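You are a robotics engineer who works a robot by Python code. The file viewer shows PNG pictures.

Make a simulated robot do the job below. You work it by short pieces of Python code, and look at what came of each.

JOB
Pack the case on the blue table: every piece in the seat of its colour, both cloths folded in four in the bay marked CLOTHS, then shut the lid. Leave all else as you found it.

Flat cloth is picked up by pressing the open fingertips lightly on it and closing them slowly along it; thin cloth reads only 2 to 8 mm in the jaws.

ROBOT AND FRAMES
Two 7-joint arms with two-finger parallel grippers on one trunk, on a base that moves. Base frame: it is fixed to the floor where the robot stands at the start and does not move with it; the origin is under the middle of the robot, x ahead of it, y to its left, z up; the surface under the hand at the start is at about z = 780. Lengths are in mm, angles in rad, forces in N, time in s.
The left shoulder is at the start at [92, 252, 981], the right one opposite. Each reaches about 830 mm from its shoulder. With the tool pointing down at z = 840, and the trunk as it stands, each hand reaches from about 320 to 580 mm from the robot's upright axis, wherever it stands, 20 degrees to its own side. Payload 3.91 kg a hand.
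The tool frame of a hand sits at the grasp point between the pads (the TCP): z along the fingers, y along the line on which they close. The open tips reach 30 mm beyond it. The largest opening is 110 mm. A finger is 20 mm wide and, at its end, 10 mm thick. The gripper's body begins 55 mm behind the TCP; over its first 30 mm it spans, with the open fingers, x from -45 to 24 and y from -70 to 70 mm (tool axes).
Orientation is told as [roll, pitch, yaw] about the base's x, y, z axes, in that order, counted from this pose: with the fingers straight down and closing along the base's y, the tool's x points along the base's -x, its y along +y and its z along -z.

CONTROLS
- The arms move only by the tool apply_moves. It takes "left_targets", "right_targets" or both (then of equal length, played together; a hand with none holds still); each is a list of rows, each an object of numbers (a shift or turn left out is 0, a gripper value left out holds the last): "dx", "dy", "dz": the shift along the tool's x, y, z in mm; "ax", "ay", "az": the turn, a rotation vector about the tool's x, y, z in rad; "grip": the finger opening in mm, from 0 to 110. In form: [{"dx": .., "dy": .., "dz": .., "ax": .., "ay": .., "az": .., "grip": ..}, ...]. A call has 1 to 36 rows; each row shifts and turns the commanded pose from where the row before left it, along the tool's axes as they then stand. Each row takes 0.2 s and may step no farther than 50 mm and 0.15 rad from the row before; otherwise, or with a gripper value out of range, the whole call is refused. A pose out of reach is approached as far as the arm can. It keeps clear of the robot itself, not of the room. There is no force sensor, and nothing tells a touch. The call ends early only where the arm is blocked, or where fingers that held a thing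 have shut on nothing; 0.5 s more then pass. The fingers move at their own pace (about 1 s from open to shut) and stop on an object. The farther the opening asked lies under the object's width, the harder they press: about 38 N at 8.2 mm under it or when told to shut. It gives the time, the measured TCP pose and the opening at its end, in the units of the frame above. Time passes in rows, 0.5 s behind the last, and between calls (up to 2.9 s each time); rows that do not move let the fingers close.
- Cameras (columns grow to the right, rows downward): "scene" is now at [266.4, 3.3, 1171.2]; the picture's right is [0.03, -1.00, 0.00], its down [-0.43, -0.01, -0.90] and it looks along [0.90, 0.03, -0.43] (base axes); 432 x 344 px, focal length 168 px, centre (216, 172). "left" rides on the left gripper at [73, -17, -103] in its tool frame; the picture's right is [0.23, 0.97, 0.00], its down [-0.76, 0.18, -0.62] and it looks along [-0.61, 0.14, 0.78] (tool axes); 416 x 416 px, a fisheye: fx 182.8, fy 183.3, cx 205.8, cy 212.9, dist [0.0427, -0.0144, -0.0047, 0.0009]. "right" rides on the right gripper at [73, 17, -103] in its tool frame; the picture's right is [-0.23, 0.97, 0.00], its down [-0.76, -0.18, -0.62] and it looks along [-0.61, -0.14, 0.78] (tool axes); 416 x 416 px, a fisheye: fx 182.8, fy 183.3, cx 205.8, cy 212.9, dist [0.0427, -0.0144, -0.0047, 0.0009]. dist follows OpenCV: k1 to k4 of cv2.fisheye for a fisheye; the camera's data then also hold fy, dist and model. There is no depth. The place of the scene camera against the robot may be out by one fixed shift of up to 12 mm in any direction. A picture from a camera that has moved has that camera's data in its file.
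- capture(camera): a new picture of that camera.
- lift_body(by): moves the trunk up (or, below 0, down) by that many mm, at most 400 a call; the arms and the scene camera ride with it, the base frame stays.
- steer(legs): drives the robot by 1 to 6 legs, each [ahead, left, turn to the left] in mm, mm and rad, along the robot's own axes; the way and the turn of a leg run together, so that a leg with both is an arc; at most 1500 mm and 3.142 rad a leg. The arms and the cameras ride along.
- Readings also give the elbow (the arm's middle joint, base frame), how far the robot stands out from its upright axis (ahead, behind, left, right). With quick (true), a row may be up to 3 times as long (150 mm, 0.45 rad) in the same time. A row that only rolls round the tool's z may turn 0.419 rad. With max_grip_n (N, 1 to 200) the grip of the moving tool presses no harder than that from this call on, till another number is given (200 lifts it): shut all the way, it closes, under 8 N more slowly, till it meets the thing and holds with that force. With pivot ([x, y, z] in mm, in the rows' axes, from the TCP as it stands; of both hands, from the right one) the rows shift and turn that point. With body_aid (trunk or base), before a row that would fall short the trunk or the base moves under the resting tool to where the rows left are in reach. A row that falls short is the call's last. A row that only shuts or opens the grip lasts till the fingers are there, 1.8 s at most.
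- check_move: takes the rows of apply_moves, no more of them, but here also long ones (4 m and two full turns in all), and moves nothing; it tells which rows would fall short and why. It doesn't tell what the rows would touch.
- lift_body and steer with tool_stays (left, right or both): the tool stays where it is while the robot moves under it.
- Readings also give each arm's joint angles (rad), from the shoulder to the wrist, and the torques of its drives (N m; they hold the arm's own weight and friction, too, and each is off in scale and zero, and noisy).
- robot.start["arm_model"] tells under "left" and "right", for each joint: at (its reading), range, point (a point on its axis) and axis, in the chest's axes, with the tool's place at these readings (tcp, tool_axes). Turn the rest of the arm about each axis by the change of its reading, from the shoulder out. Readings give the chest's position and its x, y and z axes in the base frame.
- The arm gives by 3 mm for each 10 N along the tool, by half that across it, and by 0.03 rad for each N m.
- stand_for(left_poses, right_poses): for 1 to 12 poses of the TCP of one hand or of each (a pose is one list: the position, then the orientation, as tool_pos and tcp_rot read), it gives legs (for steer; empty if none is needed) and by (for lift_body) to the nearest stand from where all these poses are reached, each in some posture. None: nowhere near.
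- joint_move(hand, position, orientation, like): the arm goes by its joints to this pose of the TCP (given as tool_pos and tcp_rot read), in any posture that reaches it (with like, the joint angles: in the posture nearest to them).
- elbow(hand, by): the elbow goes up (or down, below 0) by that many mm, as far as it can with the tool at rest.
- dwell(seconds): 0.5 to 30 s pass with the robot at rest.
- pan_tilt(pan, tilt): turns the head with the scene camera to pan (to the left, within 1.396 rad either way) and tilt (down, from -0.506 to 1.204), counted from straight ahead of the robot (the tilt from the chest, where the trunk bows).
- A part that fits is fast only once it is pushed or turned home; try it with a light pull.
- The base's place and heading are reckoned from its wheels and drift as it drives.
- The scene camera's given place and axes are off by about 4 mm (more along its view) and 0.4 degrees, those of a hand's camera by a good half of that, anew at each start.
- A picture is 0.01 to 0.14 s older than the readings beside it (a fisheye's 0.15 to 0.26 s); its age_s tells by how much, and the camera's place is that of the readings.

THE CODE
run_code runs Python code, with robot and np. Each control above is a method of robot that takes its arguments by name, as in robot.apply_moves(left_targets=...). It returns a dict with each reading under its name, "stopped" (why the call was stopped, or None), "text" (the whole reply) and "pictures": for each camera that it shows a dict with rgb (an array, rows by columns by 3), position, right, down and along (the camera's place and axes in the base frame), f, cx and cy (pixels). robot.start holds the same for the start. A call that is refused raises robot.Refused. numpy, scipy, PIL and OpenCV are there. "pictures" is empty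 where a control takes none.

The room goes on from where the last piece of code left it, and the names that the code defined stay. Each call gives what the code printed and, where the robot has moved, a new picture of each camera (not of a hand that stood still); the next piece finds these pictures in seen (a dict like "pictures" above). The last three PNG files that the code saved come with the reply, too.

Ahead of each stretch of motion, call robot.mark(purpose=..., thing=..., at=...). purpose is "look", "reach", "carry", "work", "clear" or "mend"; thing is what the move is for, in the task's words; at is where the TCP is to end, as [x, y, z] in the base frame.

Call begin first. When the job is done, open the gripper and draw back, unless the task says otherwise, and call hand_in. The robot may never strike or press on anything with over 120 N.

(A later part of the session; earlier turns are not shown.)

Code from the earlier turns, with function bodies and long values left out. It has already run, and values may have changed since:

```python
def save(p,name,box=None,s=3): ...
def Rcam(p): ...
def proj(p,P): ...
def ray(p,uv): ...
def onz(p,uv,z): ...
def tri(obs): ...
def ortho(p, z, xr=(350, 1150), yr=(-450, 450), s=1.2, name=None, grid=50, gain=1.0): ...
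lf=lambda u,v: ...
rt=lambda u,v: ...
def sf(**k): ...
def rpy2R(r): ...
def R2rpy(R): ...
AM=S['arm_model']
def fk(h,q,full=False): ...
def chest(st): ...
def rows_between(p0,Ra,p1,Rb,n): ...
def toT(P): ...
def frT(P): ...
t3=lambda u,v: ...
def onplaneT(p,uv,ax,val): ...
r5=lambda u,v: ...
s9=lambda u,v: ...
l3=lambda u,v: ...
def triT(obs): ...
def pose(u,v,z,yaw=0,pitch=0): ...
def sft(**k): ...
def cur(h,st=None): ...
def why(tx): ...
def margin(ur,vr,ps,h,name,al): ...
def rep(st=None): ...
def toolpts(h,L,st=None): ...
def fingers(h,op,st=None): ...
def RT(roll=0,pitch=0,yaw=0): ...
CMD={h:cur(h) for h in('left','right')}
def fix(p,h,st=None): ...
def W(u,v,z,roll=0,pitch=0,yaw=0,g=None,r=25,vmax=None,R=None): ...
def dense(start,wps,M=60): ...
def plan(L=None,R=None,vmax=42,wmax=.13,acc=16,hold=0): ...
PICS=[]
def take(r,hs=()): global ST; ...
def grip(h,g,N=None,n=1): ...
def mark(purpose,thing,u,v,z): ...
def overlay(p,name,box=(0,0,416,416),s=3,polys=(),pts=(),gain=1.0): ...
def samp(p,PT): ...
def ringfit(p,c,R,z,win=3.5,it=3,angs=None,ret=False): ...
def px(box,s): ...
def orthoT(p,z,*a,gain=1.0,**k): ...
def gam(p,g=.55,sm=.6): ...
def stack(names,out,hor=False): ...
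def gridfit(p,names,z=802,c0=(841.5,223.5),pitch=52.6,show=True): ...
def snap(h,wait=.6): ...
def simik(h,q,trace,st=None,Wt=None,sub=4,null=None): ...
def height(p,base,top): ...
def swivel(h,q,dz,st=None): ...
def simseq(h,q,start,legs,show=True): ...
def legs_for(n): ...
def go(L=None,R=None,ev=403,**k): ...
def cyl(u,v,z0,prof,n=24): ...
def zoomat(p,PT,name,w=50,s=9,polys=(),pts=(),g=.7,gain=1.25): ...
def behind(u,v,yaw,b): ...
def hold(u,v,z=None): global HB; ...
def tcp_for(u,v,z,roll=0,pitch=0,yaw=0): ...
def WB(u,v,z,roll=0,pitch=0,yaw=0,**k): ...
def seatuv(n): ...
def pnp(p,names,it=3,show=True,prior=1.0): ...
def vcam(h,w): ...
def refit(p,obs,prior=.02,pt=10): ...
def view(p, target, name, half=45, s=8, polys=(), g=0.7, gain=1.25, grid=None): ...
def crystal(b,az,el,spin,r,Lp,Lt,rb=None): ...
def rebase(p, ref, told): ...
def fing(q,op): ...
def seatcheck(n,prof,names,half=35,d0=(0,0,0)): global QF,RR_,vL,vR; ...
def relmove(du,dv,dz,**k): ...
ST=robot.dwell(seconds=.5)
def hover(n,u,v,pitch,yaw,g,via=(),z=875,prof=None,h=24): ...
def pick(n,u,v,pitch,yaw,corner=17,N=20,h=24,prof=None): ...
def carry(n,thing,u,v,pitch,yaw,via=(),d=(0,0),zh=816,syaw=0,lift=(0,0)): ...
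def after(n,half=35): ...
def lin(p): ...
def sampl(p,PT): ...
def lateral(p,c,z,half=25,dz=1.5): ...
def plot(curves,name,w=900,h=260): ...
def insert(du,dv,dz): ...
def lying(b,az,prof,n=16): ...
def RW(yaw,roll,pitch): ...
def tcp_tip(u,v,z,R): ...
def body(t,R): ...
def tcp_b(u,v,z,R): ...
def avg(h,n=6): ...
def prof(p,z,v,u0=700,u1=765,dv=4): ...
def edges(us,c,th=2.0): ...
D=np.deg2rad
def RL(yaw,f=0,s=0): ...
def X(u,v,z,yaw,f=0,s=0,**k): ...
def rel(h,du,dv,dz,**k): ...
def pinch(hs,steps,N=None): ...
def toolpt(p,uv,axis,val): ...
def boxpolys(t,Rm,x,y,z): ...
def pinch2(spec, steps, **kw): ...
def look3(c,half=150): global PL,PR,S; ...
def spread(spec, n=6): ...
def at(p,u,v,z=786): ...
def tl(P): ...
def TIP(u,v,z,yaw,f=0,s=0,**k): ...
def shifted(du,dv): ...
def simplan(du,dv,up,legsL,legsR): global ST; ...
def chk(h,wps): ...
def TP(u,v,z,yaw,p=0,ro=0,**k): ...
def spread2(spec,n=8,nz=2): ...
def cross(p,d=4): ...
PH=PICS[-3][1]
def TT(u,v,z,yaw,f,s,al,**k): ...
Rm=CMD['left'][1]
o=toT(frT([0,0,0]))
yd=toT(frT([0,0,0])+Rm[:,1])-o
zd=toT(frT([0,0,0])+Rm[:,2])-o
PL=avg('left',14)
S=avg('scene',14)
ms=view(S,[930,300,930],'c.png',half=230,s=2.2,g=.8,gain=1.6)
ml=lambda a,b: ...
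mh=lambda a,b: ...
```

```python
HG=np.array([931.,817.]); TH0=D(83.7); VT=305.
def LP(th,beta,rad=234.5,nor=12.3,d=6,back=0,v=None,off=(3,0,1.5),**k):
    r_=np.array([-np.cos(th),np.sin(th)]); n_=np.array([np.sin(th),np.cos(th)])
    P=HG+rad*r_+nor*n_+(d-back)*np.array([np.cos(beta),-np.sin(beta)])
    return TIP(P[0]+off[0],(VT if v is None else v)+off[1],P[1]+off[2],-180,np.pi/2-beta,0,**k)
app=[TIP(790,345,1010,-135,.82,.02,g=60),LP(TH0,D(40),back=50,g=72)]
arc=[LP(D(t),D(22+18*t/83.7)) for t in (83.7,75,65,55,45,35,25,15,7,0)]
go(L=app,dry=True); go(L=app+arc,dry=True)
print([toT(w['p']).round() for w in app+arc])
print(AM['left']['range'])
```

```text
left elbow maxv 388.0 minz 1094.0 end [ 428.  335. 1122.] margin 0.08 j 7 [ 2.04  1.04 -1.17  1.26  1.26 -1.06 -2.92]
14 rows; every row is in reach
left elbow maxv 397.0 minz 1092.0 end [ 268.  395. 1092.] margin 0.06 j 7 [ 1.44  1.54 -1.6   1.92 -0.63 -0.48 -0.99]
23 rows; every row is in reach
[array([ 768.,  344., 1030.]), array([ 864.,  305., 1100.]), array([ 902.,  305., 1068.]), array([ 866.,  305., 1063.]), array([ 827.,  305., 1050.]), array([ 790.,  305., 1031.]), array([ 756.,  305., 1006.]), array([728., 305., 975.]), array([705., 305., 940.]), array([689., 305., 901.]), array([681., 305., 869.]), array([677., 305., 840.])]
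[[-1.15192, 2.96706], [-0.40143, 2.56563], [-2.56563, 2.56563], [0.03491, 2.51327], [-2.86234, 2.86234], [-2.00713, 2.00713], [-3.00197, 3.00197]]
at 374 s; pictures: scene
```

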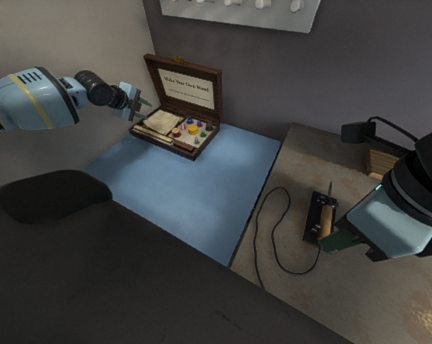

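```python
def LP(th,beta,rad=234.5,nor=12.3,d=6,back=0,v=None,off=(3,0,1.5),yaw=-180,**k):
    r_=np.array([-np.cos(th),np.sin(th)]); n_=np.array([np.sin(th),np.cos(th)])
    P=HG+rad*r_+nor*n_+(d-back)*np.array([np.cos(beta),-np.sin(beta)])
    return TIP(P[0]+off[0],(VT if v is None else v)+off[1],P[1]+off[2],yaw,np.pi/2-beta,0,**k)
for yaw,b0,b1 in [(-180,45,45),(-180,48,50),(0,45,48),(0,40,45)]:
    app=[TIP(790,345,1010,(yaw-92)/2,.8,.02,g=60),LP(TH0,D(b0),back=50,g=72,yaw=yaw)]
    arc=[LP(D(t),D(b1+(b0-b1)*t/83.7),yaw=yaw) for t in (83.7,75,65,55,45,35,25,15,7,0)]
    o,e,tr=plan(app+arc,None); s=simik('left',ST['left_joint angles'],tr['left'],sub=2); Q=np.array([x[0] for x in s]); E=np.array([x[1] for x in s])
    print(yaw,b0,b1,robot.check_move(**o)['text'][:200],'elbow v',E[:,1].max().round()); print(Q[::max(1,len(Q)//10)].round(2)); print(Q[-1].round(2))
```

```text
-180 45 45 every row is in reach elbow v 395.0
[[ 1.64  1.43 -1.25  1.59  1.27 -0.72 -1.35]
 [ 1.71  1.42 -1.22  1.61  1.28 -0.81 -1.59]
 [ 1.78  1.39 -1.19  1.61  1.29 -0.9  -1.85]
 [ 1.85  1.34 -1.16  1.58  1.3  -1.   -2.11]
 [ 1.93  1.22 -1.16  1.46  1.29 -1.08 -2.4 ]
 [ 2.01  1.09 -1.16  1.31  1.29 -1.13 -2.7 ]
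 [ 2.07  0.95 -1.18  1.11  1.28 -1.14 -3.  ]
 [ 1.97  1.09 -1.19  1.33  1.27 -1.08 -2.89]
 [ 1.86  1.33 -1.21  1.68  1.25 -1.   -2.73]
 [ 1.73  1.5  -1.29  1.88  1.15 -0.81 -2.6 ]
 [ 1.6   1.55 -1.4   1.93  0.94 -0.62 -2.41]
 [ 1.54  1.52 -1.45  1.91  0.81 -0.54 -2.31]]
[ 1.54  1.52 -1.45  1.91  0.81 -0.54 -2.31]
-180 48 50 every row is in reach elbow v 394.0
[[ 1.64  1.43 -1.25  1.59  1.27 -0.72 -1.35]
 [ 1.71  1.42 -1.22  1.61  1.28 -0.81 -1.59]
 [ 1.78  1.39 -1.19  1.61  1.29 -0.9  -1.85]
 [ 1.85  1.34 -1.16  1.58  1.3  -1.   -2.12]
 [ 1.94  1.21 -1.15  1.44  1.3  -1.1  -2.42]
 [ 2.03  1.07 -1.16  1.27  1.3  -1.18 -2.73]
 [ 2.1   0.91 -1.19  1.04  1.3  -1.2  -3.  ]
 [ 2.01  1.05 -1.2   1.28  1.29 -1.15 -2.92]
 [ 1.9   1.29 -1.22  1.63  1.29 -1.08 -2.77]
 [ 1.77  1.47 -1.29  1.84  1.23 -0.91 -2.65]
 [ 1.64  1.52 -1.39  1.9   1.07 -0.72 -2.53]
 [ 1.58  1.5  -1.44  1.88  0.99 -0.64 -2.46]]
[ 1.58  1.5  -1.44  1.88  0.99 -0.64 -2.46]
0 45 48 every row is in reach elbow v 395.0
[[ 1.64  1.43 -1.25  1.59  1.27 -0.72 -1.26]
 [ 1.69  1.42 -1.2   1.6   1.29 -0.81 -1.03]
 [ 1.74  1.39 -1.16  1.61  1.29 -0.9  -0.79]
 [ 1.79  1.35 -1.12  1.59  1.29 -0.99 -0.54]
 [ 1.86  1.25 -1.08  1.5   1.27 -1.08 -0.31]
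 [ 1.92  1.12 -1.06  1.36  1.25 -1.15 -0.1 ]
 [ 1.99  0.99 -1.05  1.2   1.23 -1.2   0.09]
 [ 1.94  0.94 -1.05  1.13  1.21 -1.14  0.14]
 [ 1.81  1.2  -1.05  1.53  1.23 -1.11  0.32]
 [ 1.66  1.41 -1.09  1.79  1.22 -0.97  0.45]
 [ 1.52  1.52 -1.18  1.91  1.11 -0.76  0.58]
 [ 1.43  1.52 -1.27  1.9   0.95 -0.63  0.71]]
[ 1.41  1.51 -1.28  1.89  0.93 -0.61  0.72]
0 40 45 every row is in reach elbow v 395.0
[[ 1.64  1.43 -1.25  1.59  1.27 -0.72 -1.26]
 [ 1.69  1.42 -1.2   1.6   1.29 -0.81 -1.03]
 [ 1.74  1.39 -1.16  1.61  1.29 -0.9  -0.79]
 [ 1.79  1.35 -1.12  1.59  1.29 -0.99 -0.54]
 [ 1.84  1.26 -1.08  1.52  1.28 -1.04 -0.31]
 [ 1.89  1.16 -1.06  1.41  1.25 -1.08 -0.08]
 [ 1.93  1.05 -1.04  1.3   1.21 -1.1   0.13]
 [ 1.9   0.99 -1.05  1.21  1.19 -1.04  0.19]
 [ 1.77  1.24 -1.05  1.58  1.2  -1.01  0.36]
 [ 1.63  1.44 -1.09  1.83  1.17 -0.87  0.5 ]
 [ 1.5   1.55 -1.2   1.93  1.03 -0.68  0.65]
 [ 1.41  1.53 -1.28  1.92  0.85 -0.56  0.8 ]]
[ 1.39  1.52 -1.29  1.91  0.82 -0.55  0.82]
at 374 s; pictures: scene
```

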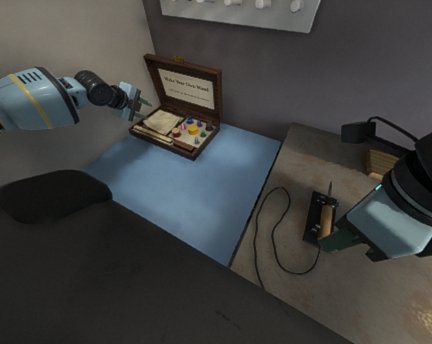

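```python
B0,B1=42,48
app=[TIP(792,345,1005,-48,.8,.02,g=58),LP(TH0,D(B0),back=42,g=68,yaw=0)]
mark('reach','lid',*toT(LP(TH0,D(B0),yaw=0)['p']))
go(L=app,hold=2,vmax=200)
PL=avg('left',10); S=avg('scene',8)
save(gam(PL,.6,0),'a.png',(0,0,416,416),2)
mlv=view(PL,[915,305,1046],'d.png',half=50,s=9,g=.7,gain=1.4)
msv=view(S,[900,305,1055],'c.png',half=70,s=6,g=.8,gain=1.5)
```

```text
left 25 rows; T [ 868.9  305.5 1095. ] err [-2.6  0.5 -2.1] rpy [ 0.005 -0.841 -0.002] open 68.5 elbow [ 438.  326. 1116.] q [1.995, 0.997, -1.094, 1.211, 1.227, -1.114, 0.185]
at 379 s; pictures: scene, left, a.png, d.png, c.png
```

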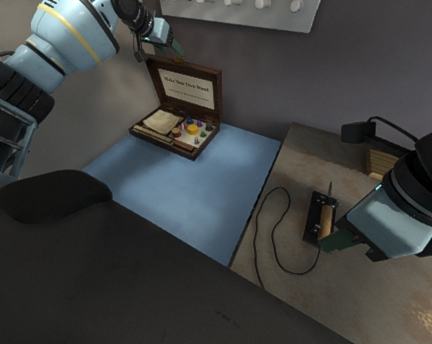

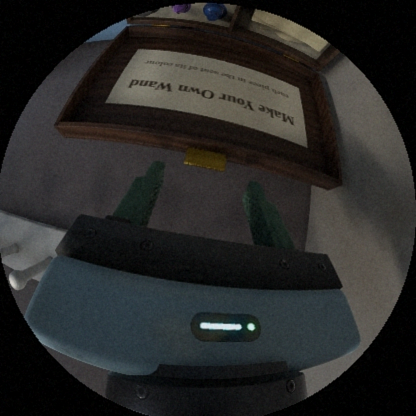

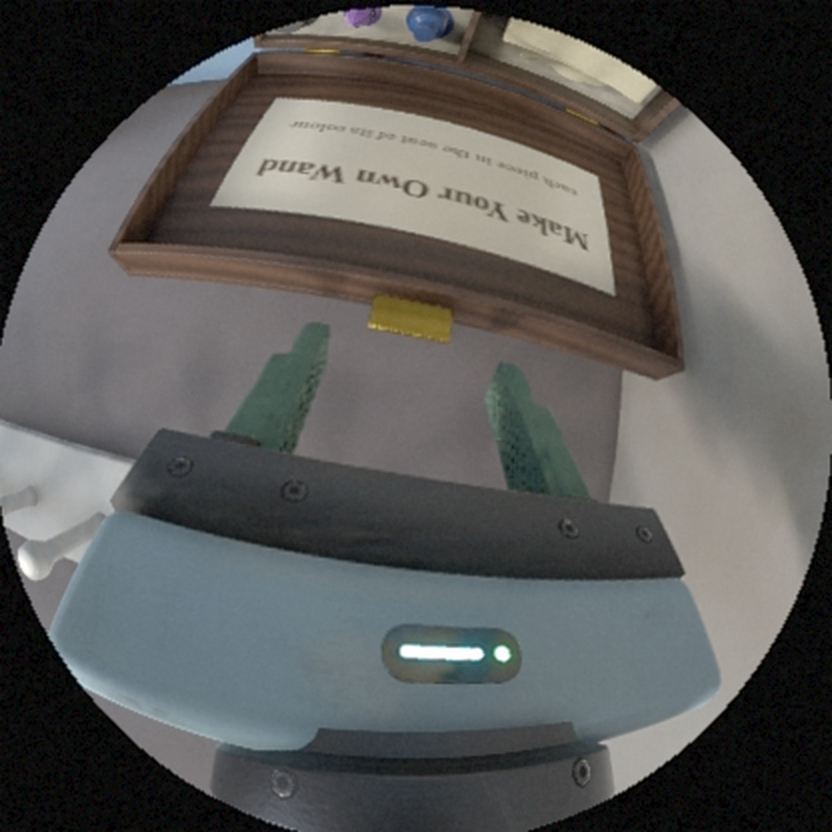

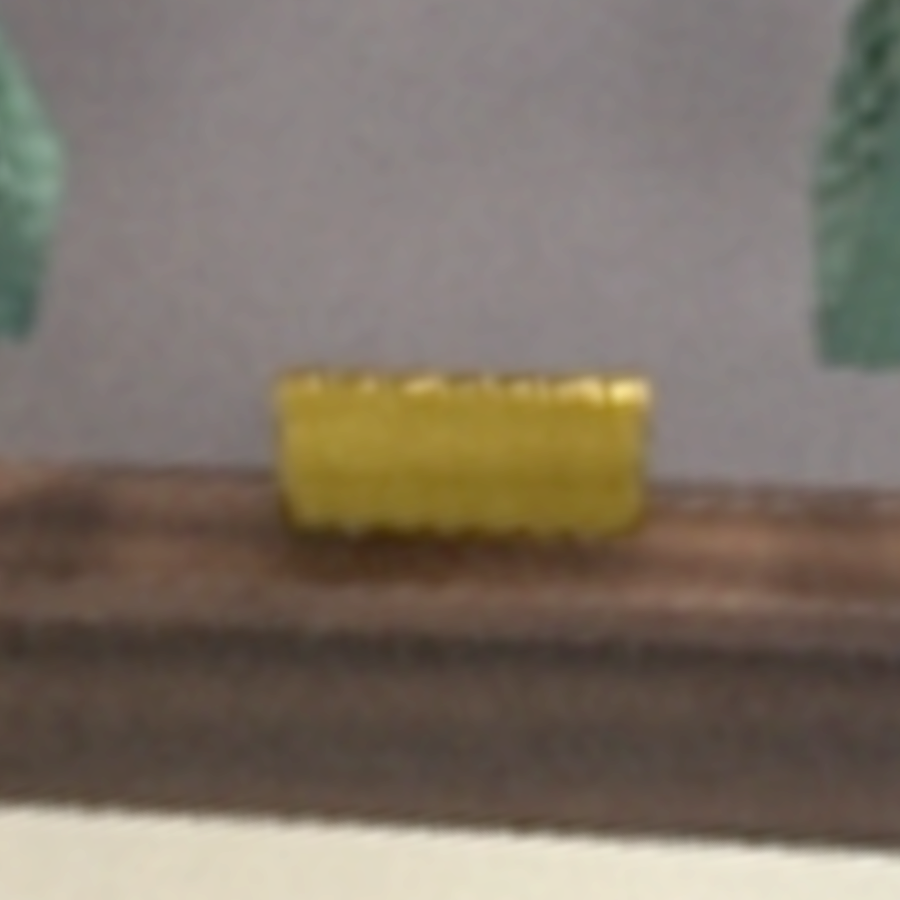

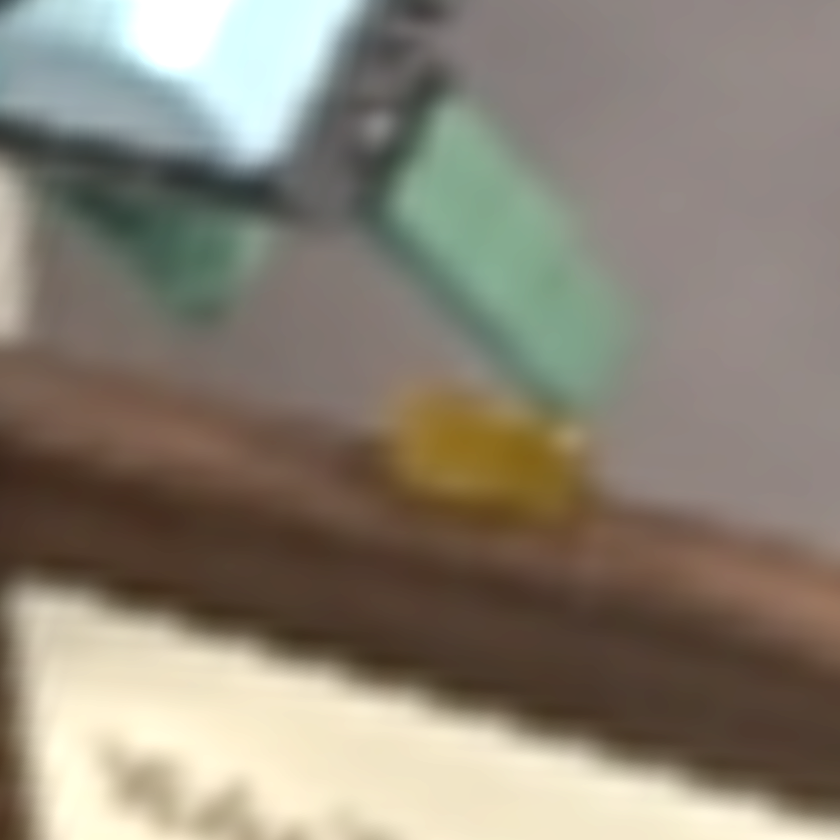

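```python
P0=[p for h,p in PICS if h=='left' and np.linalg.norm(toT(p['position'])-[659,446,985])<3][-1]
print('tab top-left',triT([(P0,ml(665,966)),(PL,mlv(272,380))]), triT([(P0,ml(665,966)),(PL,mlv(272,380)),(S,msv(392,402))]))
print('tab top-right',triT([(P0,ml(585,1049)),(PL,mlv(652,392))]), triT([(P0,ml(585,1049)),(PL,mlv(652,392)),(S,msv(580,440))]))
print('lid TL',triT([(P0,ml(903,439)),(PL,(684/2,369/2))]))
print('lid TR',triT([(PL,(110/2,251/2)),(S,ms(808,390))]))
print('hinge L',triT([(P0,ml(132,313)),(PL,(582/2,116/2))]))
print('hinge R',triT([(PL,(322/2,50/2)),(S,ms(693,800))]))
for u in (905,910,915,920):
    def onu(p,uv):
        a=toT(onz(p,uv,1000)); c=toT(p['position']); return (c+(a-c)*(u-c[0])/(a[0]-c[0])).round(1)
    print(u,onu(PL,mlv(272,380)),onu(PL,mlv(652,392)),onu(PL,mlv(290,528)),onu(PL,mlv(640,535)),onu(PL,mlv(460,592)))
save(gam(PL,.8,0),'a.png',(225,0,355,80),9)
```

```text
tab top-left (array([ 910.2,  325.6, 1057.3]), [[-1.9, 0.3], [1.5, 2.6]]) (array([ 912.5,  324.4, 1055.4]), [[-3.3, -0.6], [-0.0, 1.0], [-0.8, -1.2]])
tab top-right (array([ 913.6,  285.5, 1056.5]), [[-2.1, 0.5], [2.0, 3.0]]) (array([ 915.2,  284.4, 1055. ]), [[-3.1, -0.1], [1.1, 1.8], [-0.4, -0.9]])
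lid TL (array([ 899.8,  474.9, 1036.8]), [[-2.1, 0.1], [1.1, 1.9]])
lid TR (array([ 900.2,  136.1, 1035.7]), [[0.1, -0.2], [0.0, -0.1]])
hinge L (array([924.1, 415.2, 820.6]), [[-2.0, 1.1], [1.1, 1.9]])
hinge R (array([926.3, 192.5, 816.3]), [[-0.6, 0.9], [-0.3, 0.3]])
905 [ 905.   322.7 1056.8] [ 905.   283.3 1056.8] [ 905.   321.3 1040.1] [ 905.   283.9 1040.9] [ 905.   303.  1033.4]
910 [ 910.   323.7 1055.2] [ 910.   283.2 1055.1] [ 910.   322.4 1038. ] [ 910.   283.8 1038.7] [ 910.   303.4 1031. ]
915 [ 915.   324.8 1053.5] [ 915.   283.  1053.5] [ 915.   323.4 1035.8] [ 915.   283.7 1036.6] [ 915.   303.9 1028.7]
920 [ 920.   325.9 1051.9] [ 920.   282.9 1051.8] [ 920.   324.4 1033.7] [ 920.   283.5 1034.5] [ 920.   304.3 1026.3]
at 379 s; pictures: a.png
```

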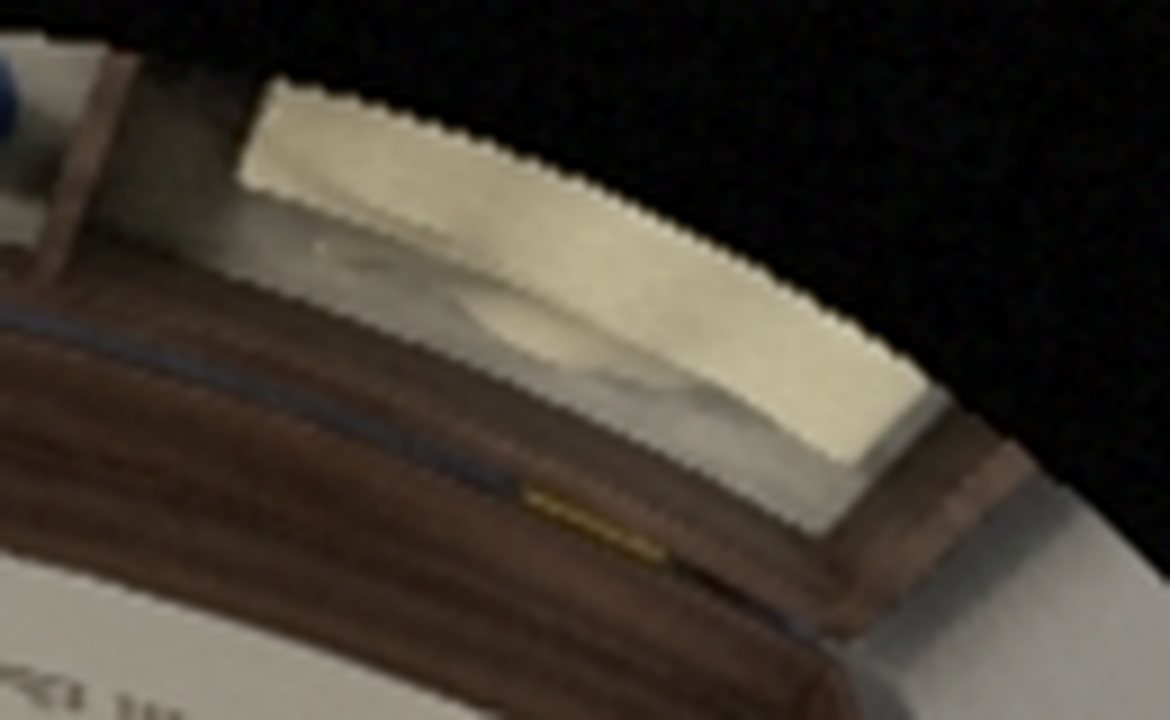

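```python
HG=np.array([925.,818.]); TH0=D(83.5); VT=303.4
K=dict(rad=233.4,nor=14.5,off=(2.6,-.5,2.0),yaw=0)
go(L=[LP(TH0,D(B0),g=56,**K)],hold=0,vmax=70)
r=grip('left',0,N=10)
rep()
PL=avg('left',6); S=avg('scene',6)
mlv=view(PL,[912,303,1046],'d.png',half=50,s=9,g=.7,gain=1.4)
msv=view(S,[905,303,1050],'c.png',half=60,s=7,g=.8,gain=1.5)
```

```text
left 3 rows; T [ 895.2  303.1 1067.8] err [-2.5  0.2 -1.8] rpy [ 0.003 -0.841 -0.002] open 56.3 elbow [ 458.  310. 1107.] q [1.963, 0.918, -1.098, 1.086, 1.216, -1.049, 0.134]
open [40.0] None
left T [ 895.2  303.7 1067.8] rpy [ 0.002 -0.841 -0.001] open 40.0 elbow [ 458.  310. 1107.] q [1.963, 0.92, -1.096, 1.087, 1.218, -1.049, 0.133]
right T [ 515.1 -276.1 1030.3] rpy [-0.022  0.043 -2.093] open 40.3 elbow [ 525. -587. 1155.] q [2.171, 0.532, -1.318, 2.21, -1.323, 1.71, 0.653]
base [ 158.9 -187.3] -0.009 chest [ 213. -188. 1126.] t 381.4 stopped None
at 381 s; pictures: scene, left, d.png, c.png
```

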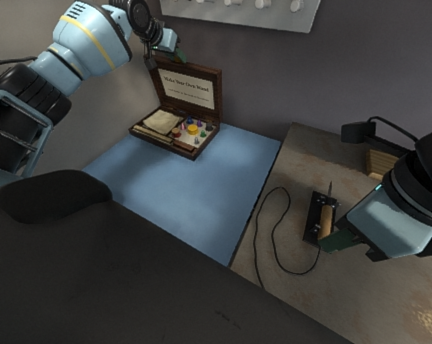

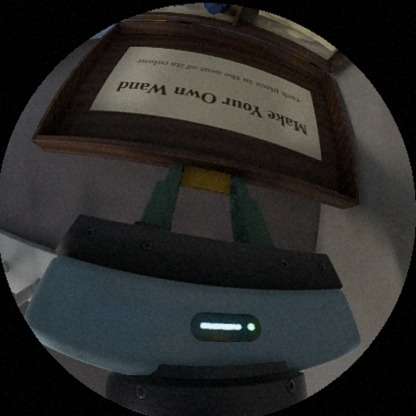

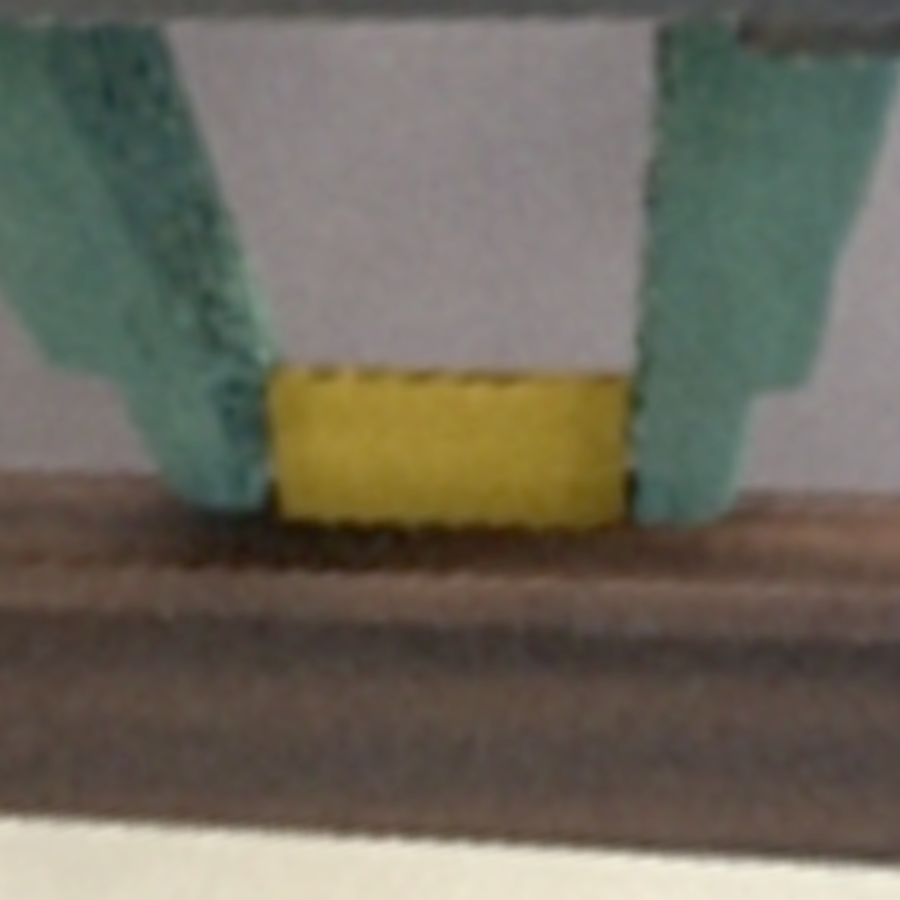

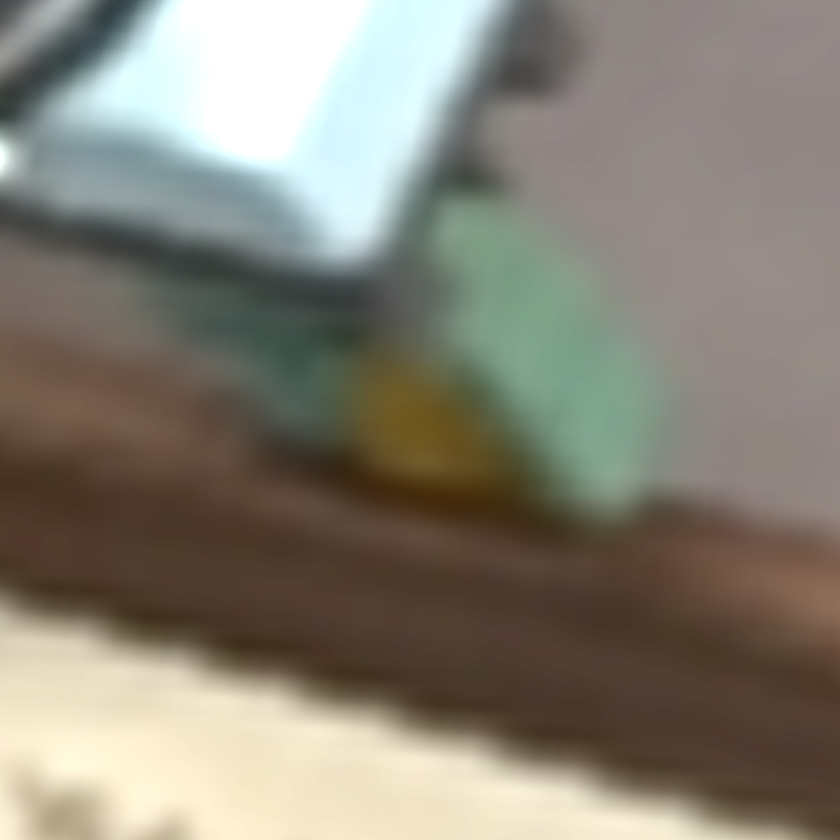

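```python
def A(t,**k): return LP(D(t),D(B1+(B0-B1)*t/83.5),**{**K,**k})
mark('work','lid',*toT(A(0)['p']))
go(L=[A(t,r=6) for t in (79,74,69,64,59,54,49,45)],hold=1,vmax=85)
PL=avg('left',6); S=avg('scene',6)
save(gam(PL,.6,0),'a.png',(0,0,416,416),2)
P=HG+233.4*np.array([-np.cos(D(45)),np.sin(D(45))])+14.5*np.array([np.sin(D(45)),np.cos(D(45))])
mlv=view(PL,[P[0],303,P[1]],'d.png',half=50,s=9,g=.7,gain=1.4)
box=[np.array([frT(p) for p in [(707,471,817.6),(707,133,817.6),(925,133,817.6)]])]
msv=view(S,[810,300,890],'c.png',half=230,s=2,g=.8,gain=1.5,polys=box)
```

```text
left 7 rows; T [ 752.2  306.5 1010.2] err [-3.6  3.6 -2. ] rpy [ 0.003 -0.794  0.005] open 40.0 elbow [ 322.  386. 1102.] q [1.78, 1.389, -1.155, 1.759, 1.222, -0.976, 0.45]
at 383 s; pictures: scene, left, a.png, d.png, c.png
```

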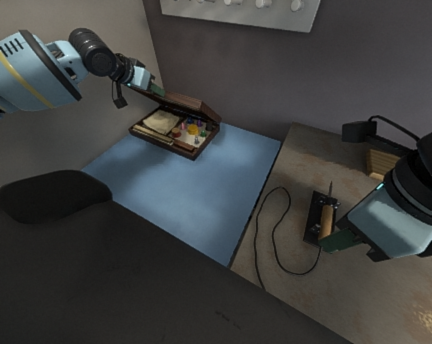

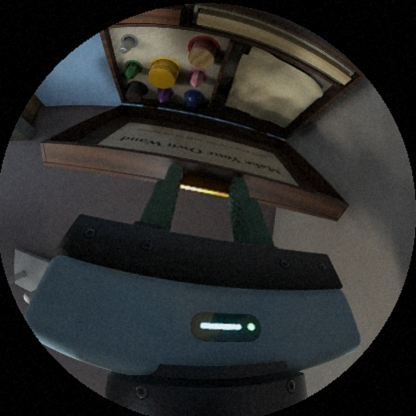

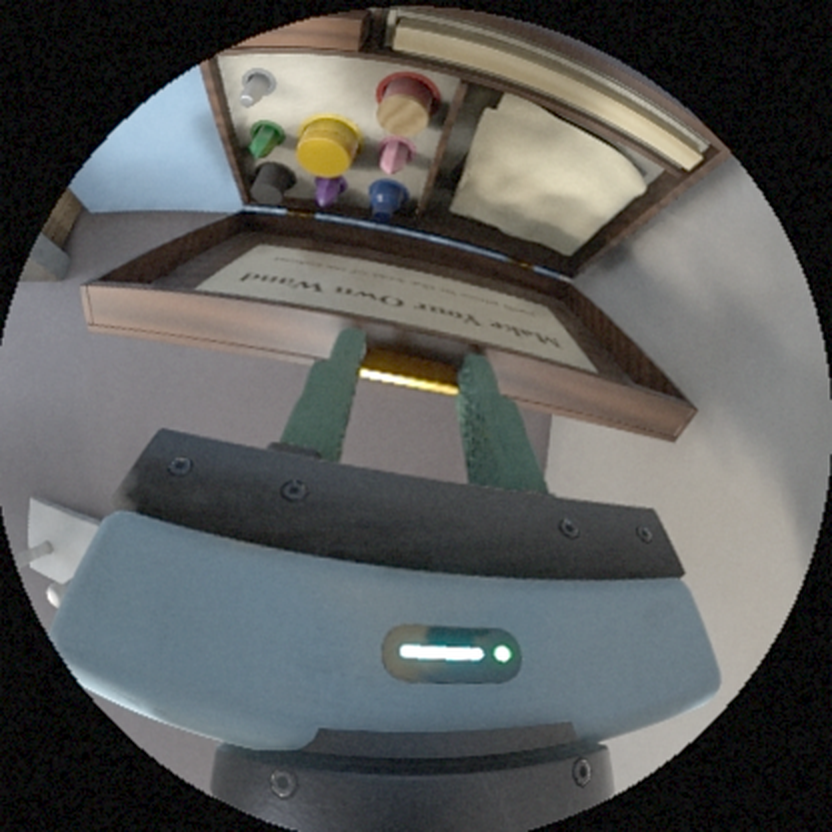

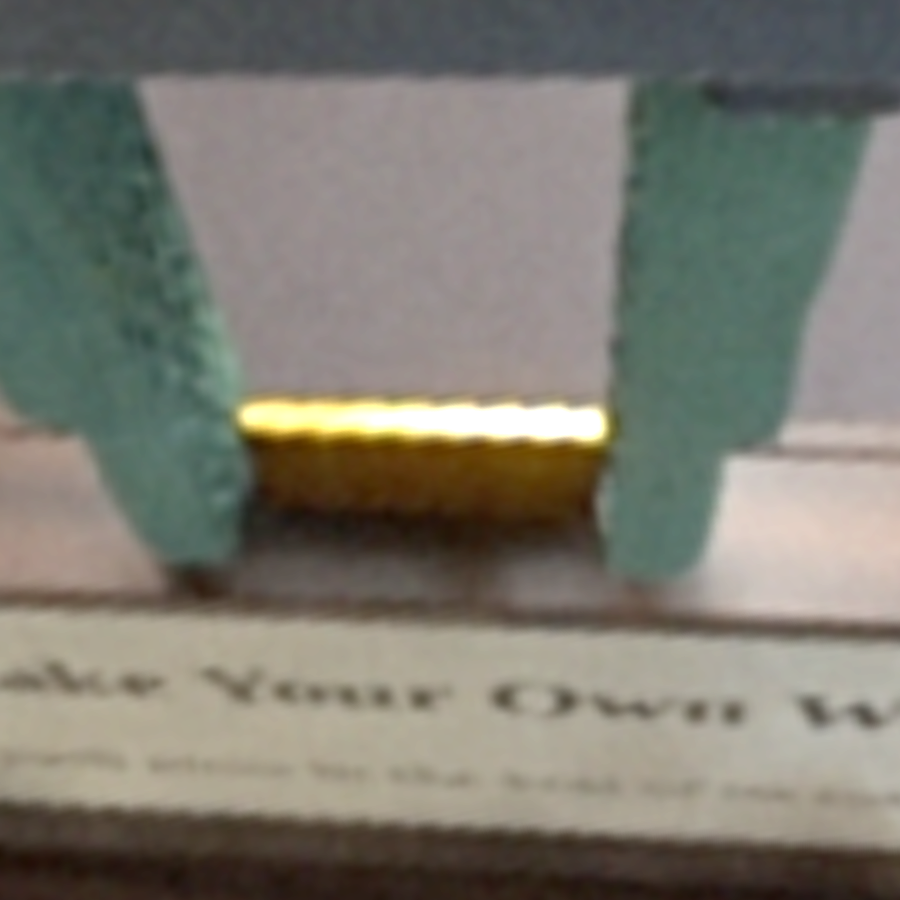

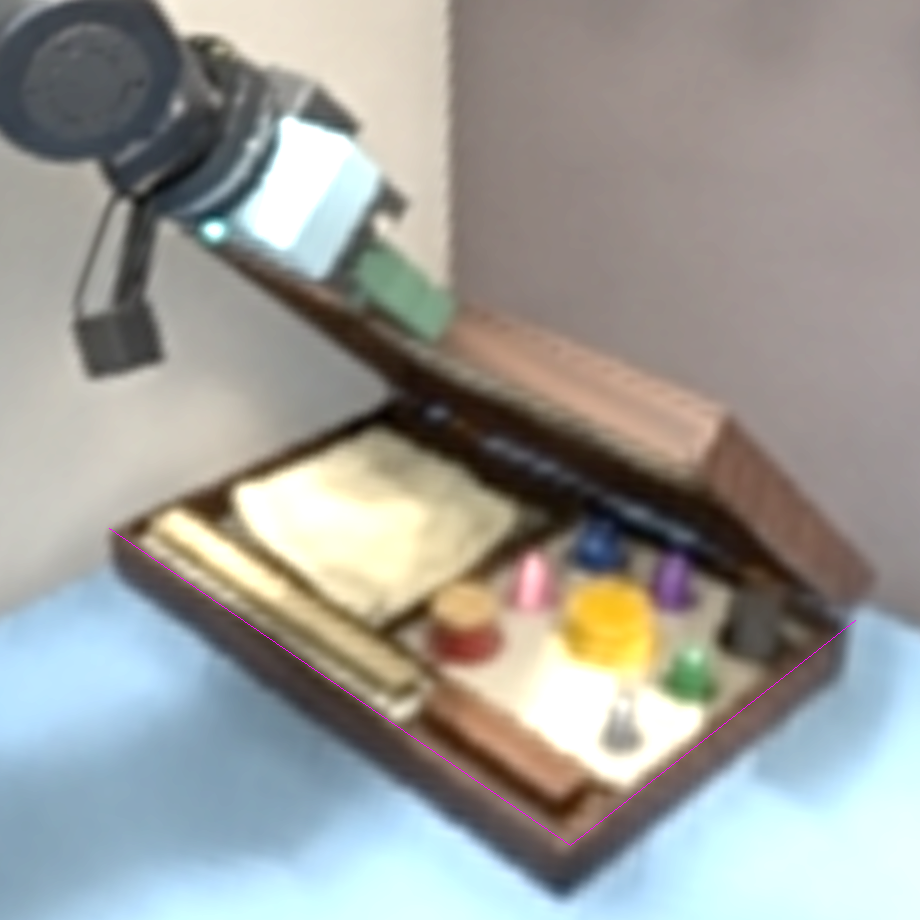

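```python
PL=avg('left',12)
orthoT(PL,805,(690,950),(120,490),3,'d.png',gain=1.7,grid=1000)
save(gam(PL,.6,0),'a.png',(90,0,370,150),5)
```

```text
at 383 s; pictures: d.png, a.png
```

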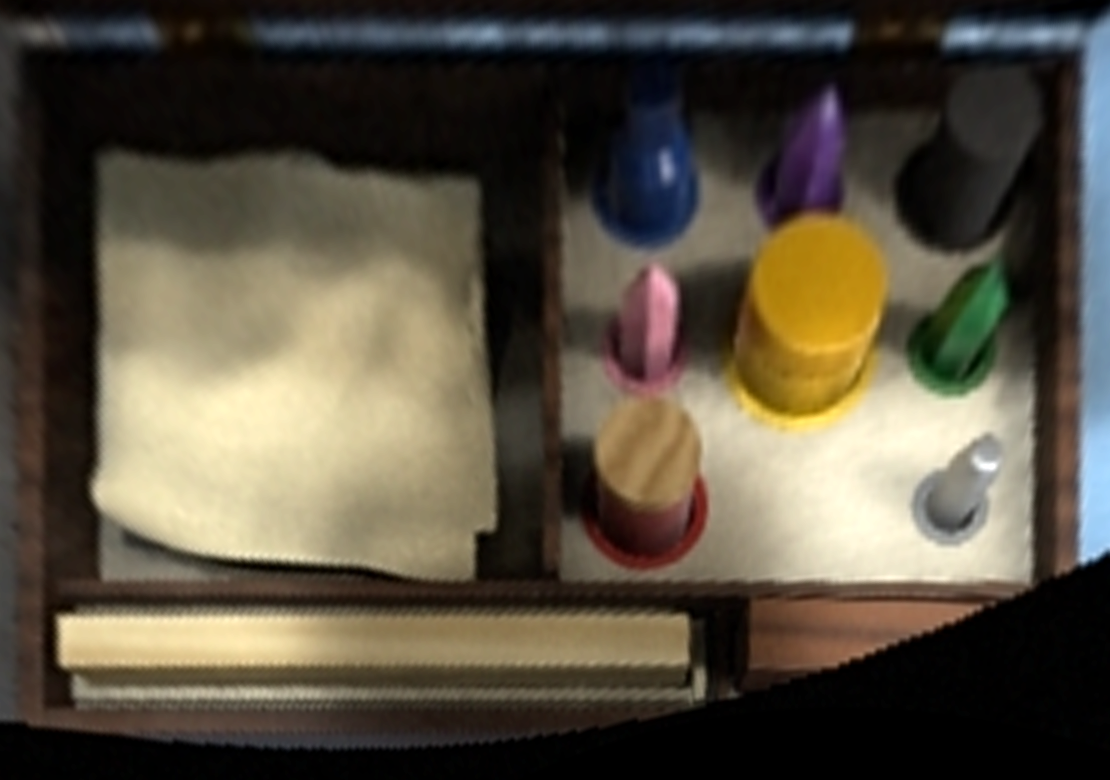

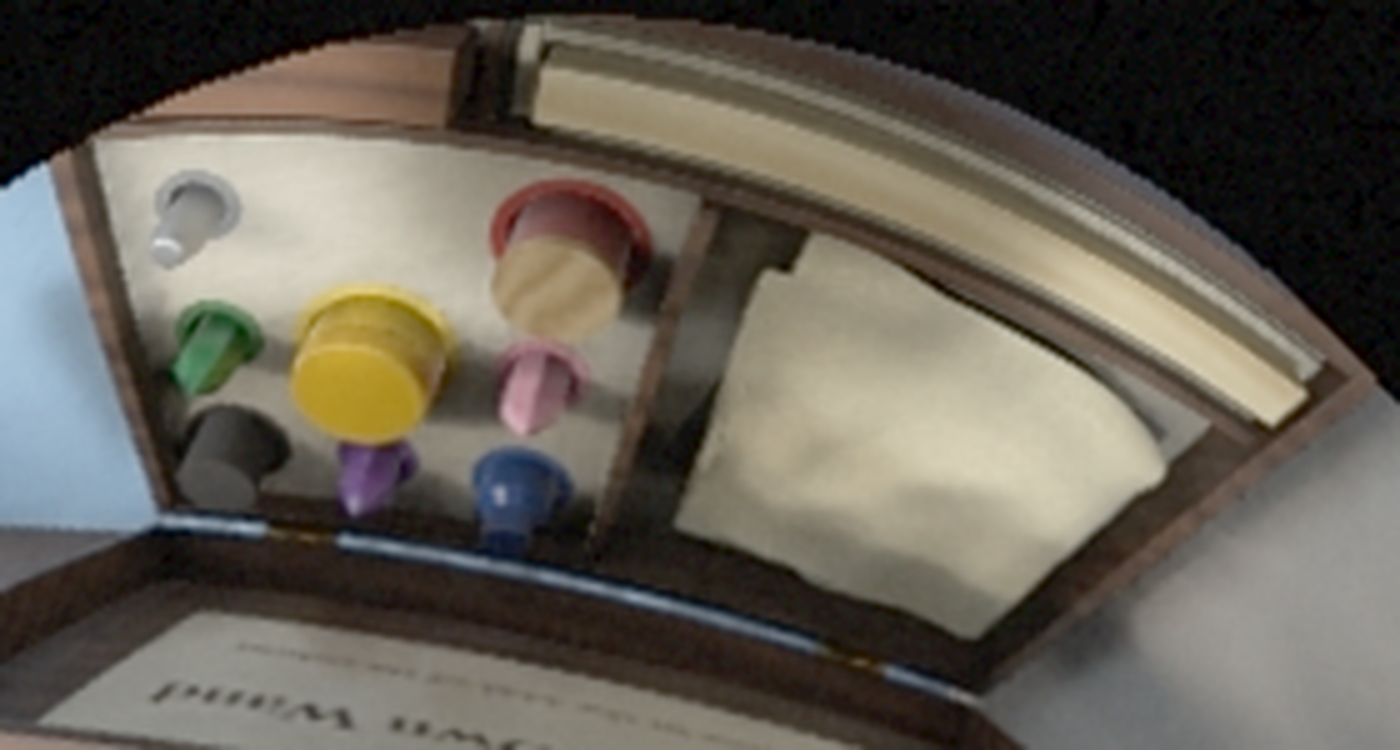

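```python
orthoT(PL,812,(740,910),(300,470),6,'e.png',gain=1.5,grid=1000)
go(L=[A(t,r=6,v=306.3+(45-t)*.025) for t in (40,35,30,25,20,15)],hold=2,vmax=85)
PL=avg('left',10); S=avg('scene',6)
save(gam(PL,.55,0),'a.png',(0,0,416,300),3)
msv=view(S,[810,300,840],'c.png',half=230,s=2,g=.8,gain=1.5,polys=box)
```

```text
left 7 rows; T [686.6 307.7 908.4] err [-2.9  1.2 -3.5] rpy [ 0.002 -0.757  0.001] open 40.0 elbow [ 267.  396. 1108.] q [1.56, 1.564, -1.269, 1.946, 1.065, -0.709, 0.63]
at 385 s; pictures: scene, left, e.png, a.png, c.png
```

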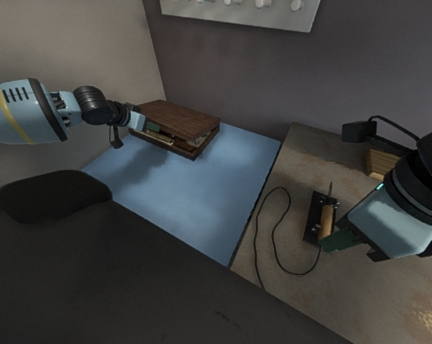

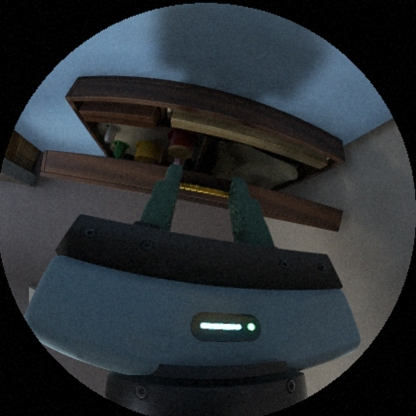

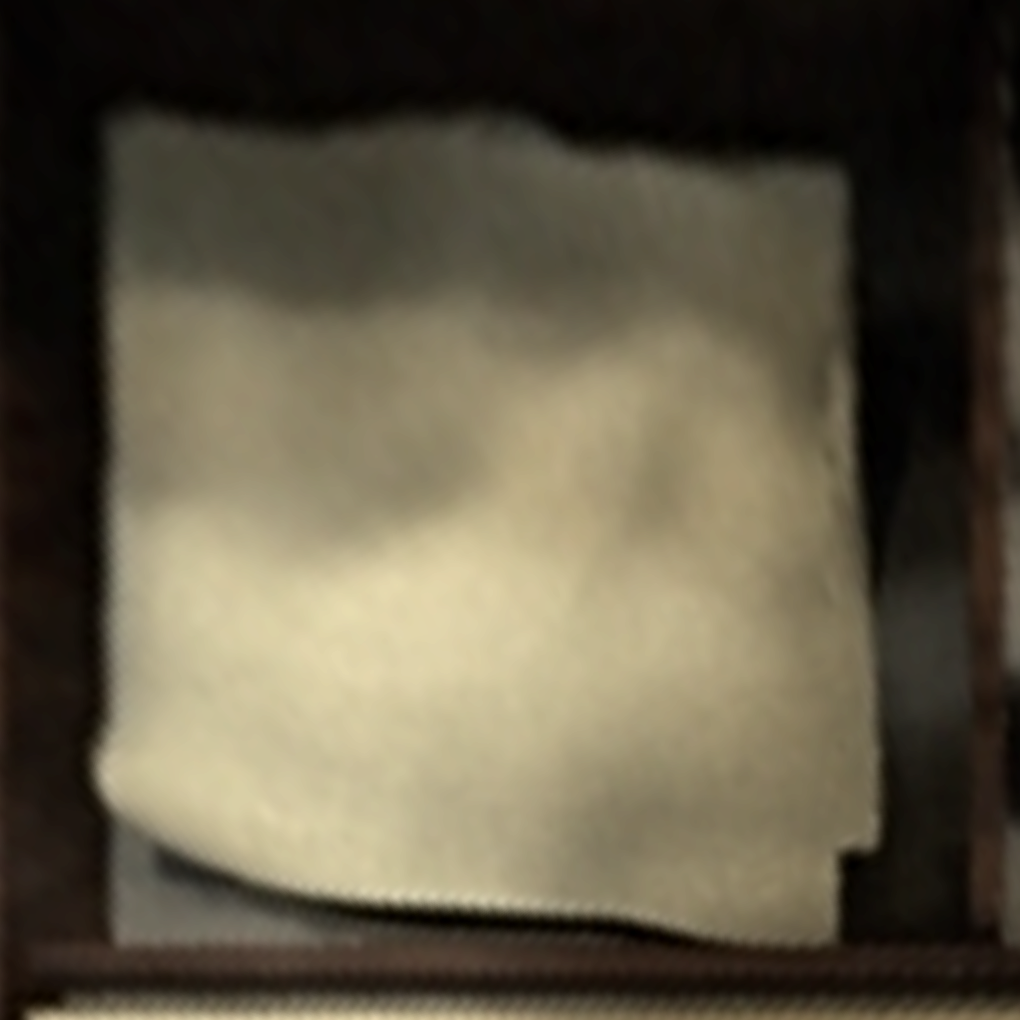

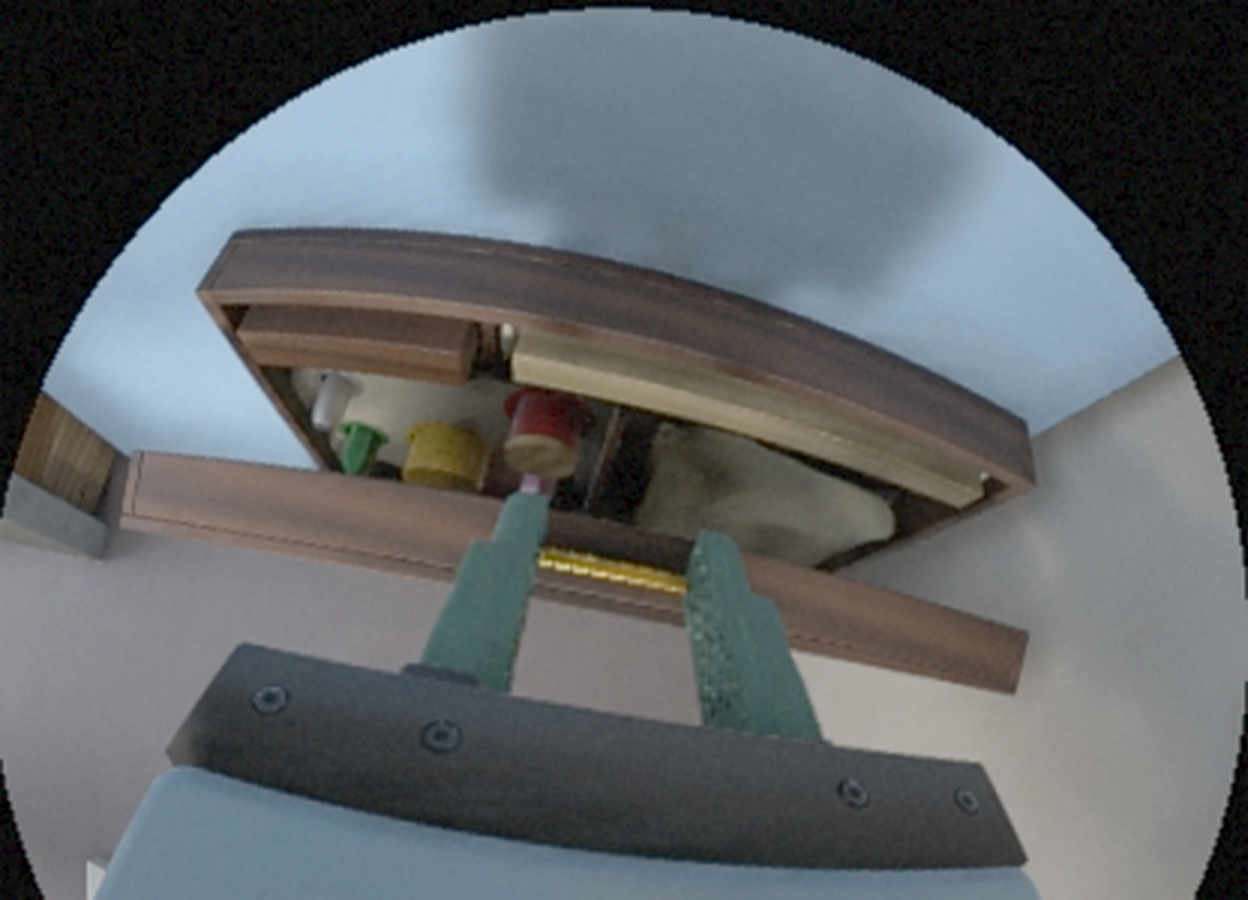

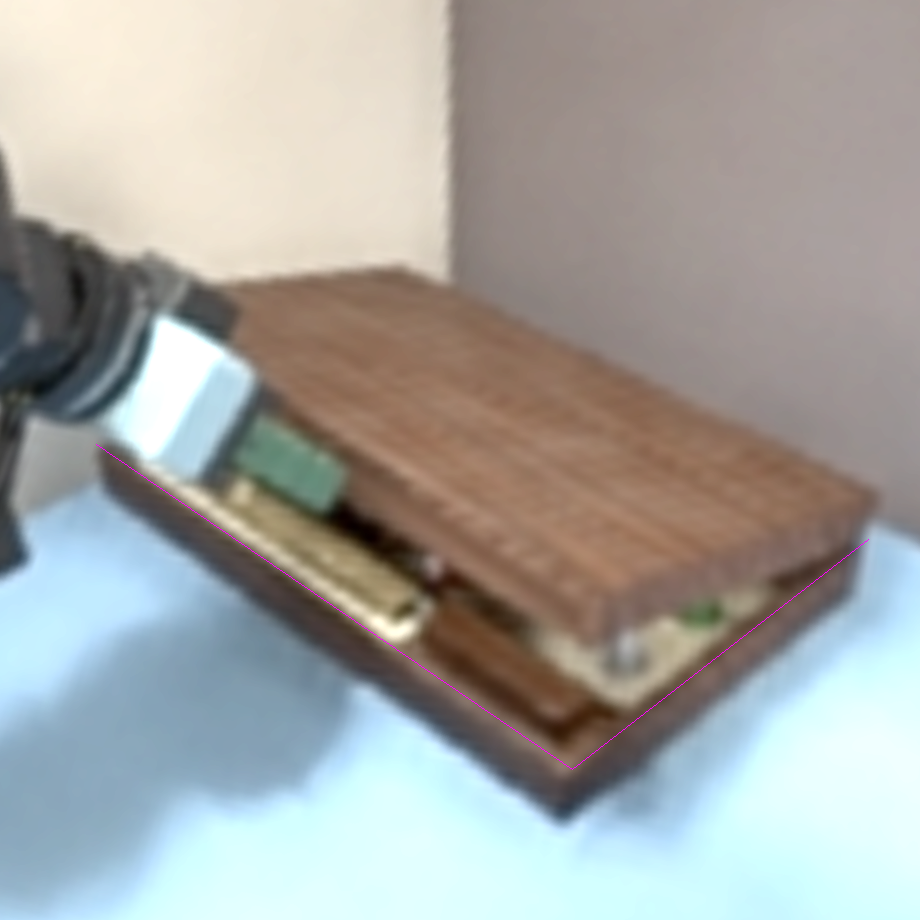

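```python
go(L=[A(10,r=6,v=307.8),A(5,r=6,v=308),A(2,r=4,v=308,vmax=45),A(-.4,v=308,vmax=25)],hold=2,vmax=70)
PL=avg('left',10); S=avg('scene',8)
save(gam(PL,.55,0),'a.png',(0,60,416,300),3)
msv=view(S,[810,300,820],'c.png',half=230,s=2,g=.8,gain=1.5,polys=box)
mlv=view(PL,[705,305,820],'d.png',half=50,s=9,g=.6,gain=1.5)
```

```text
left 6 rows; T [675.9 307.7 848.5] err [-2.1  0.2 -2.2] rpy [ 0.    -0.737  0.001] open 40.0 elbow [ 272.  395. 1098.] q [1.456, 1.536, -1.333, 1.913, 0.916, -0.592, 0.742]
at 386 s; pictures: scene, left, a.png, c.png, d.png
```

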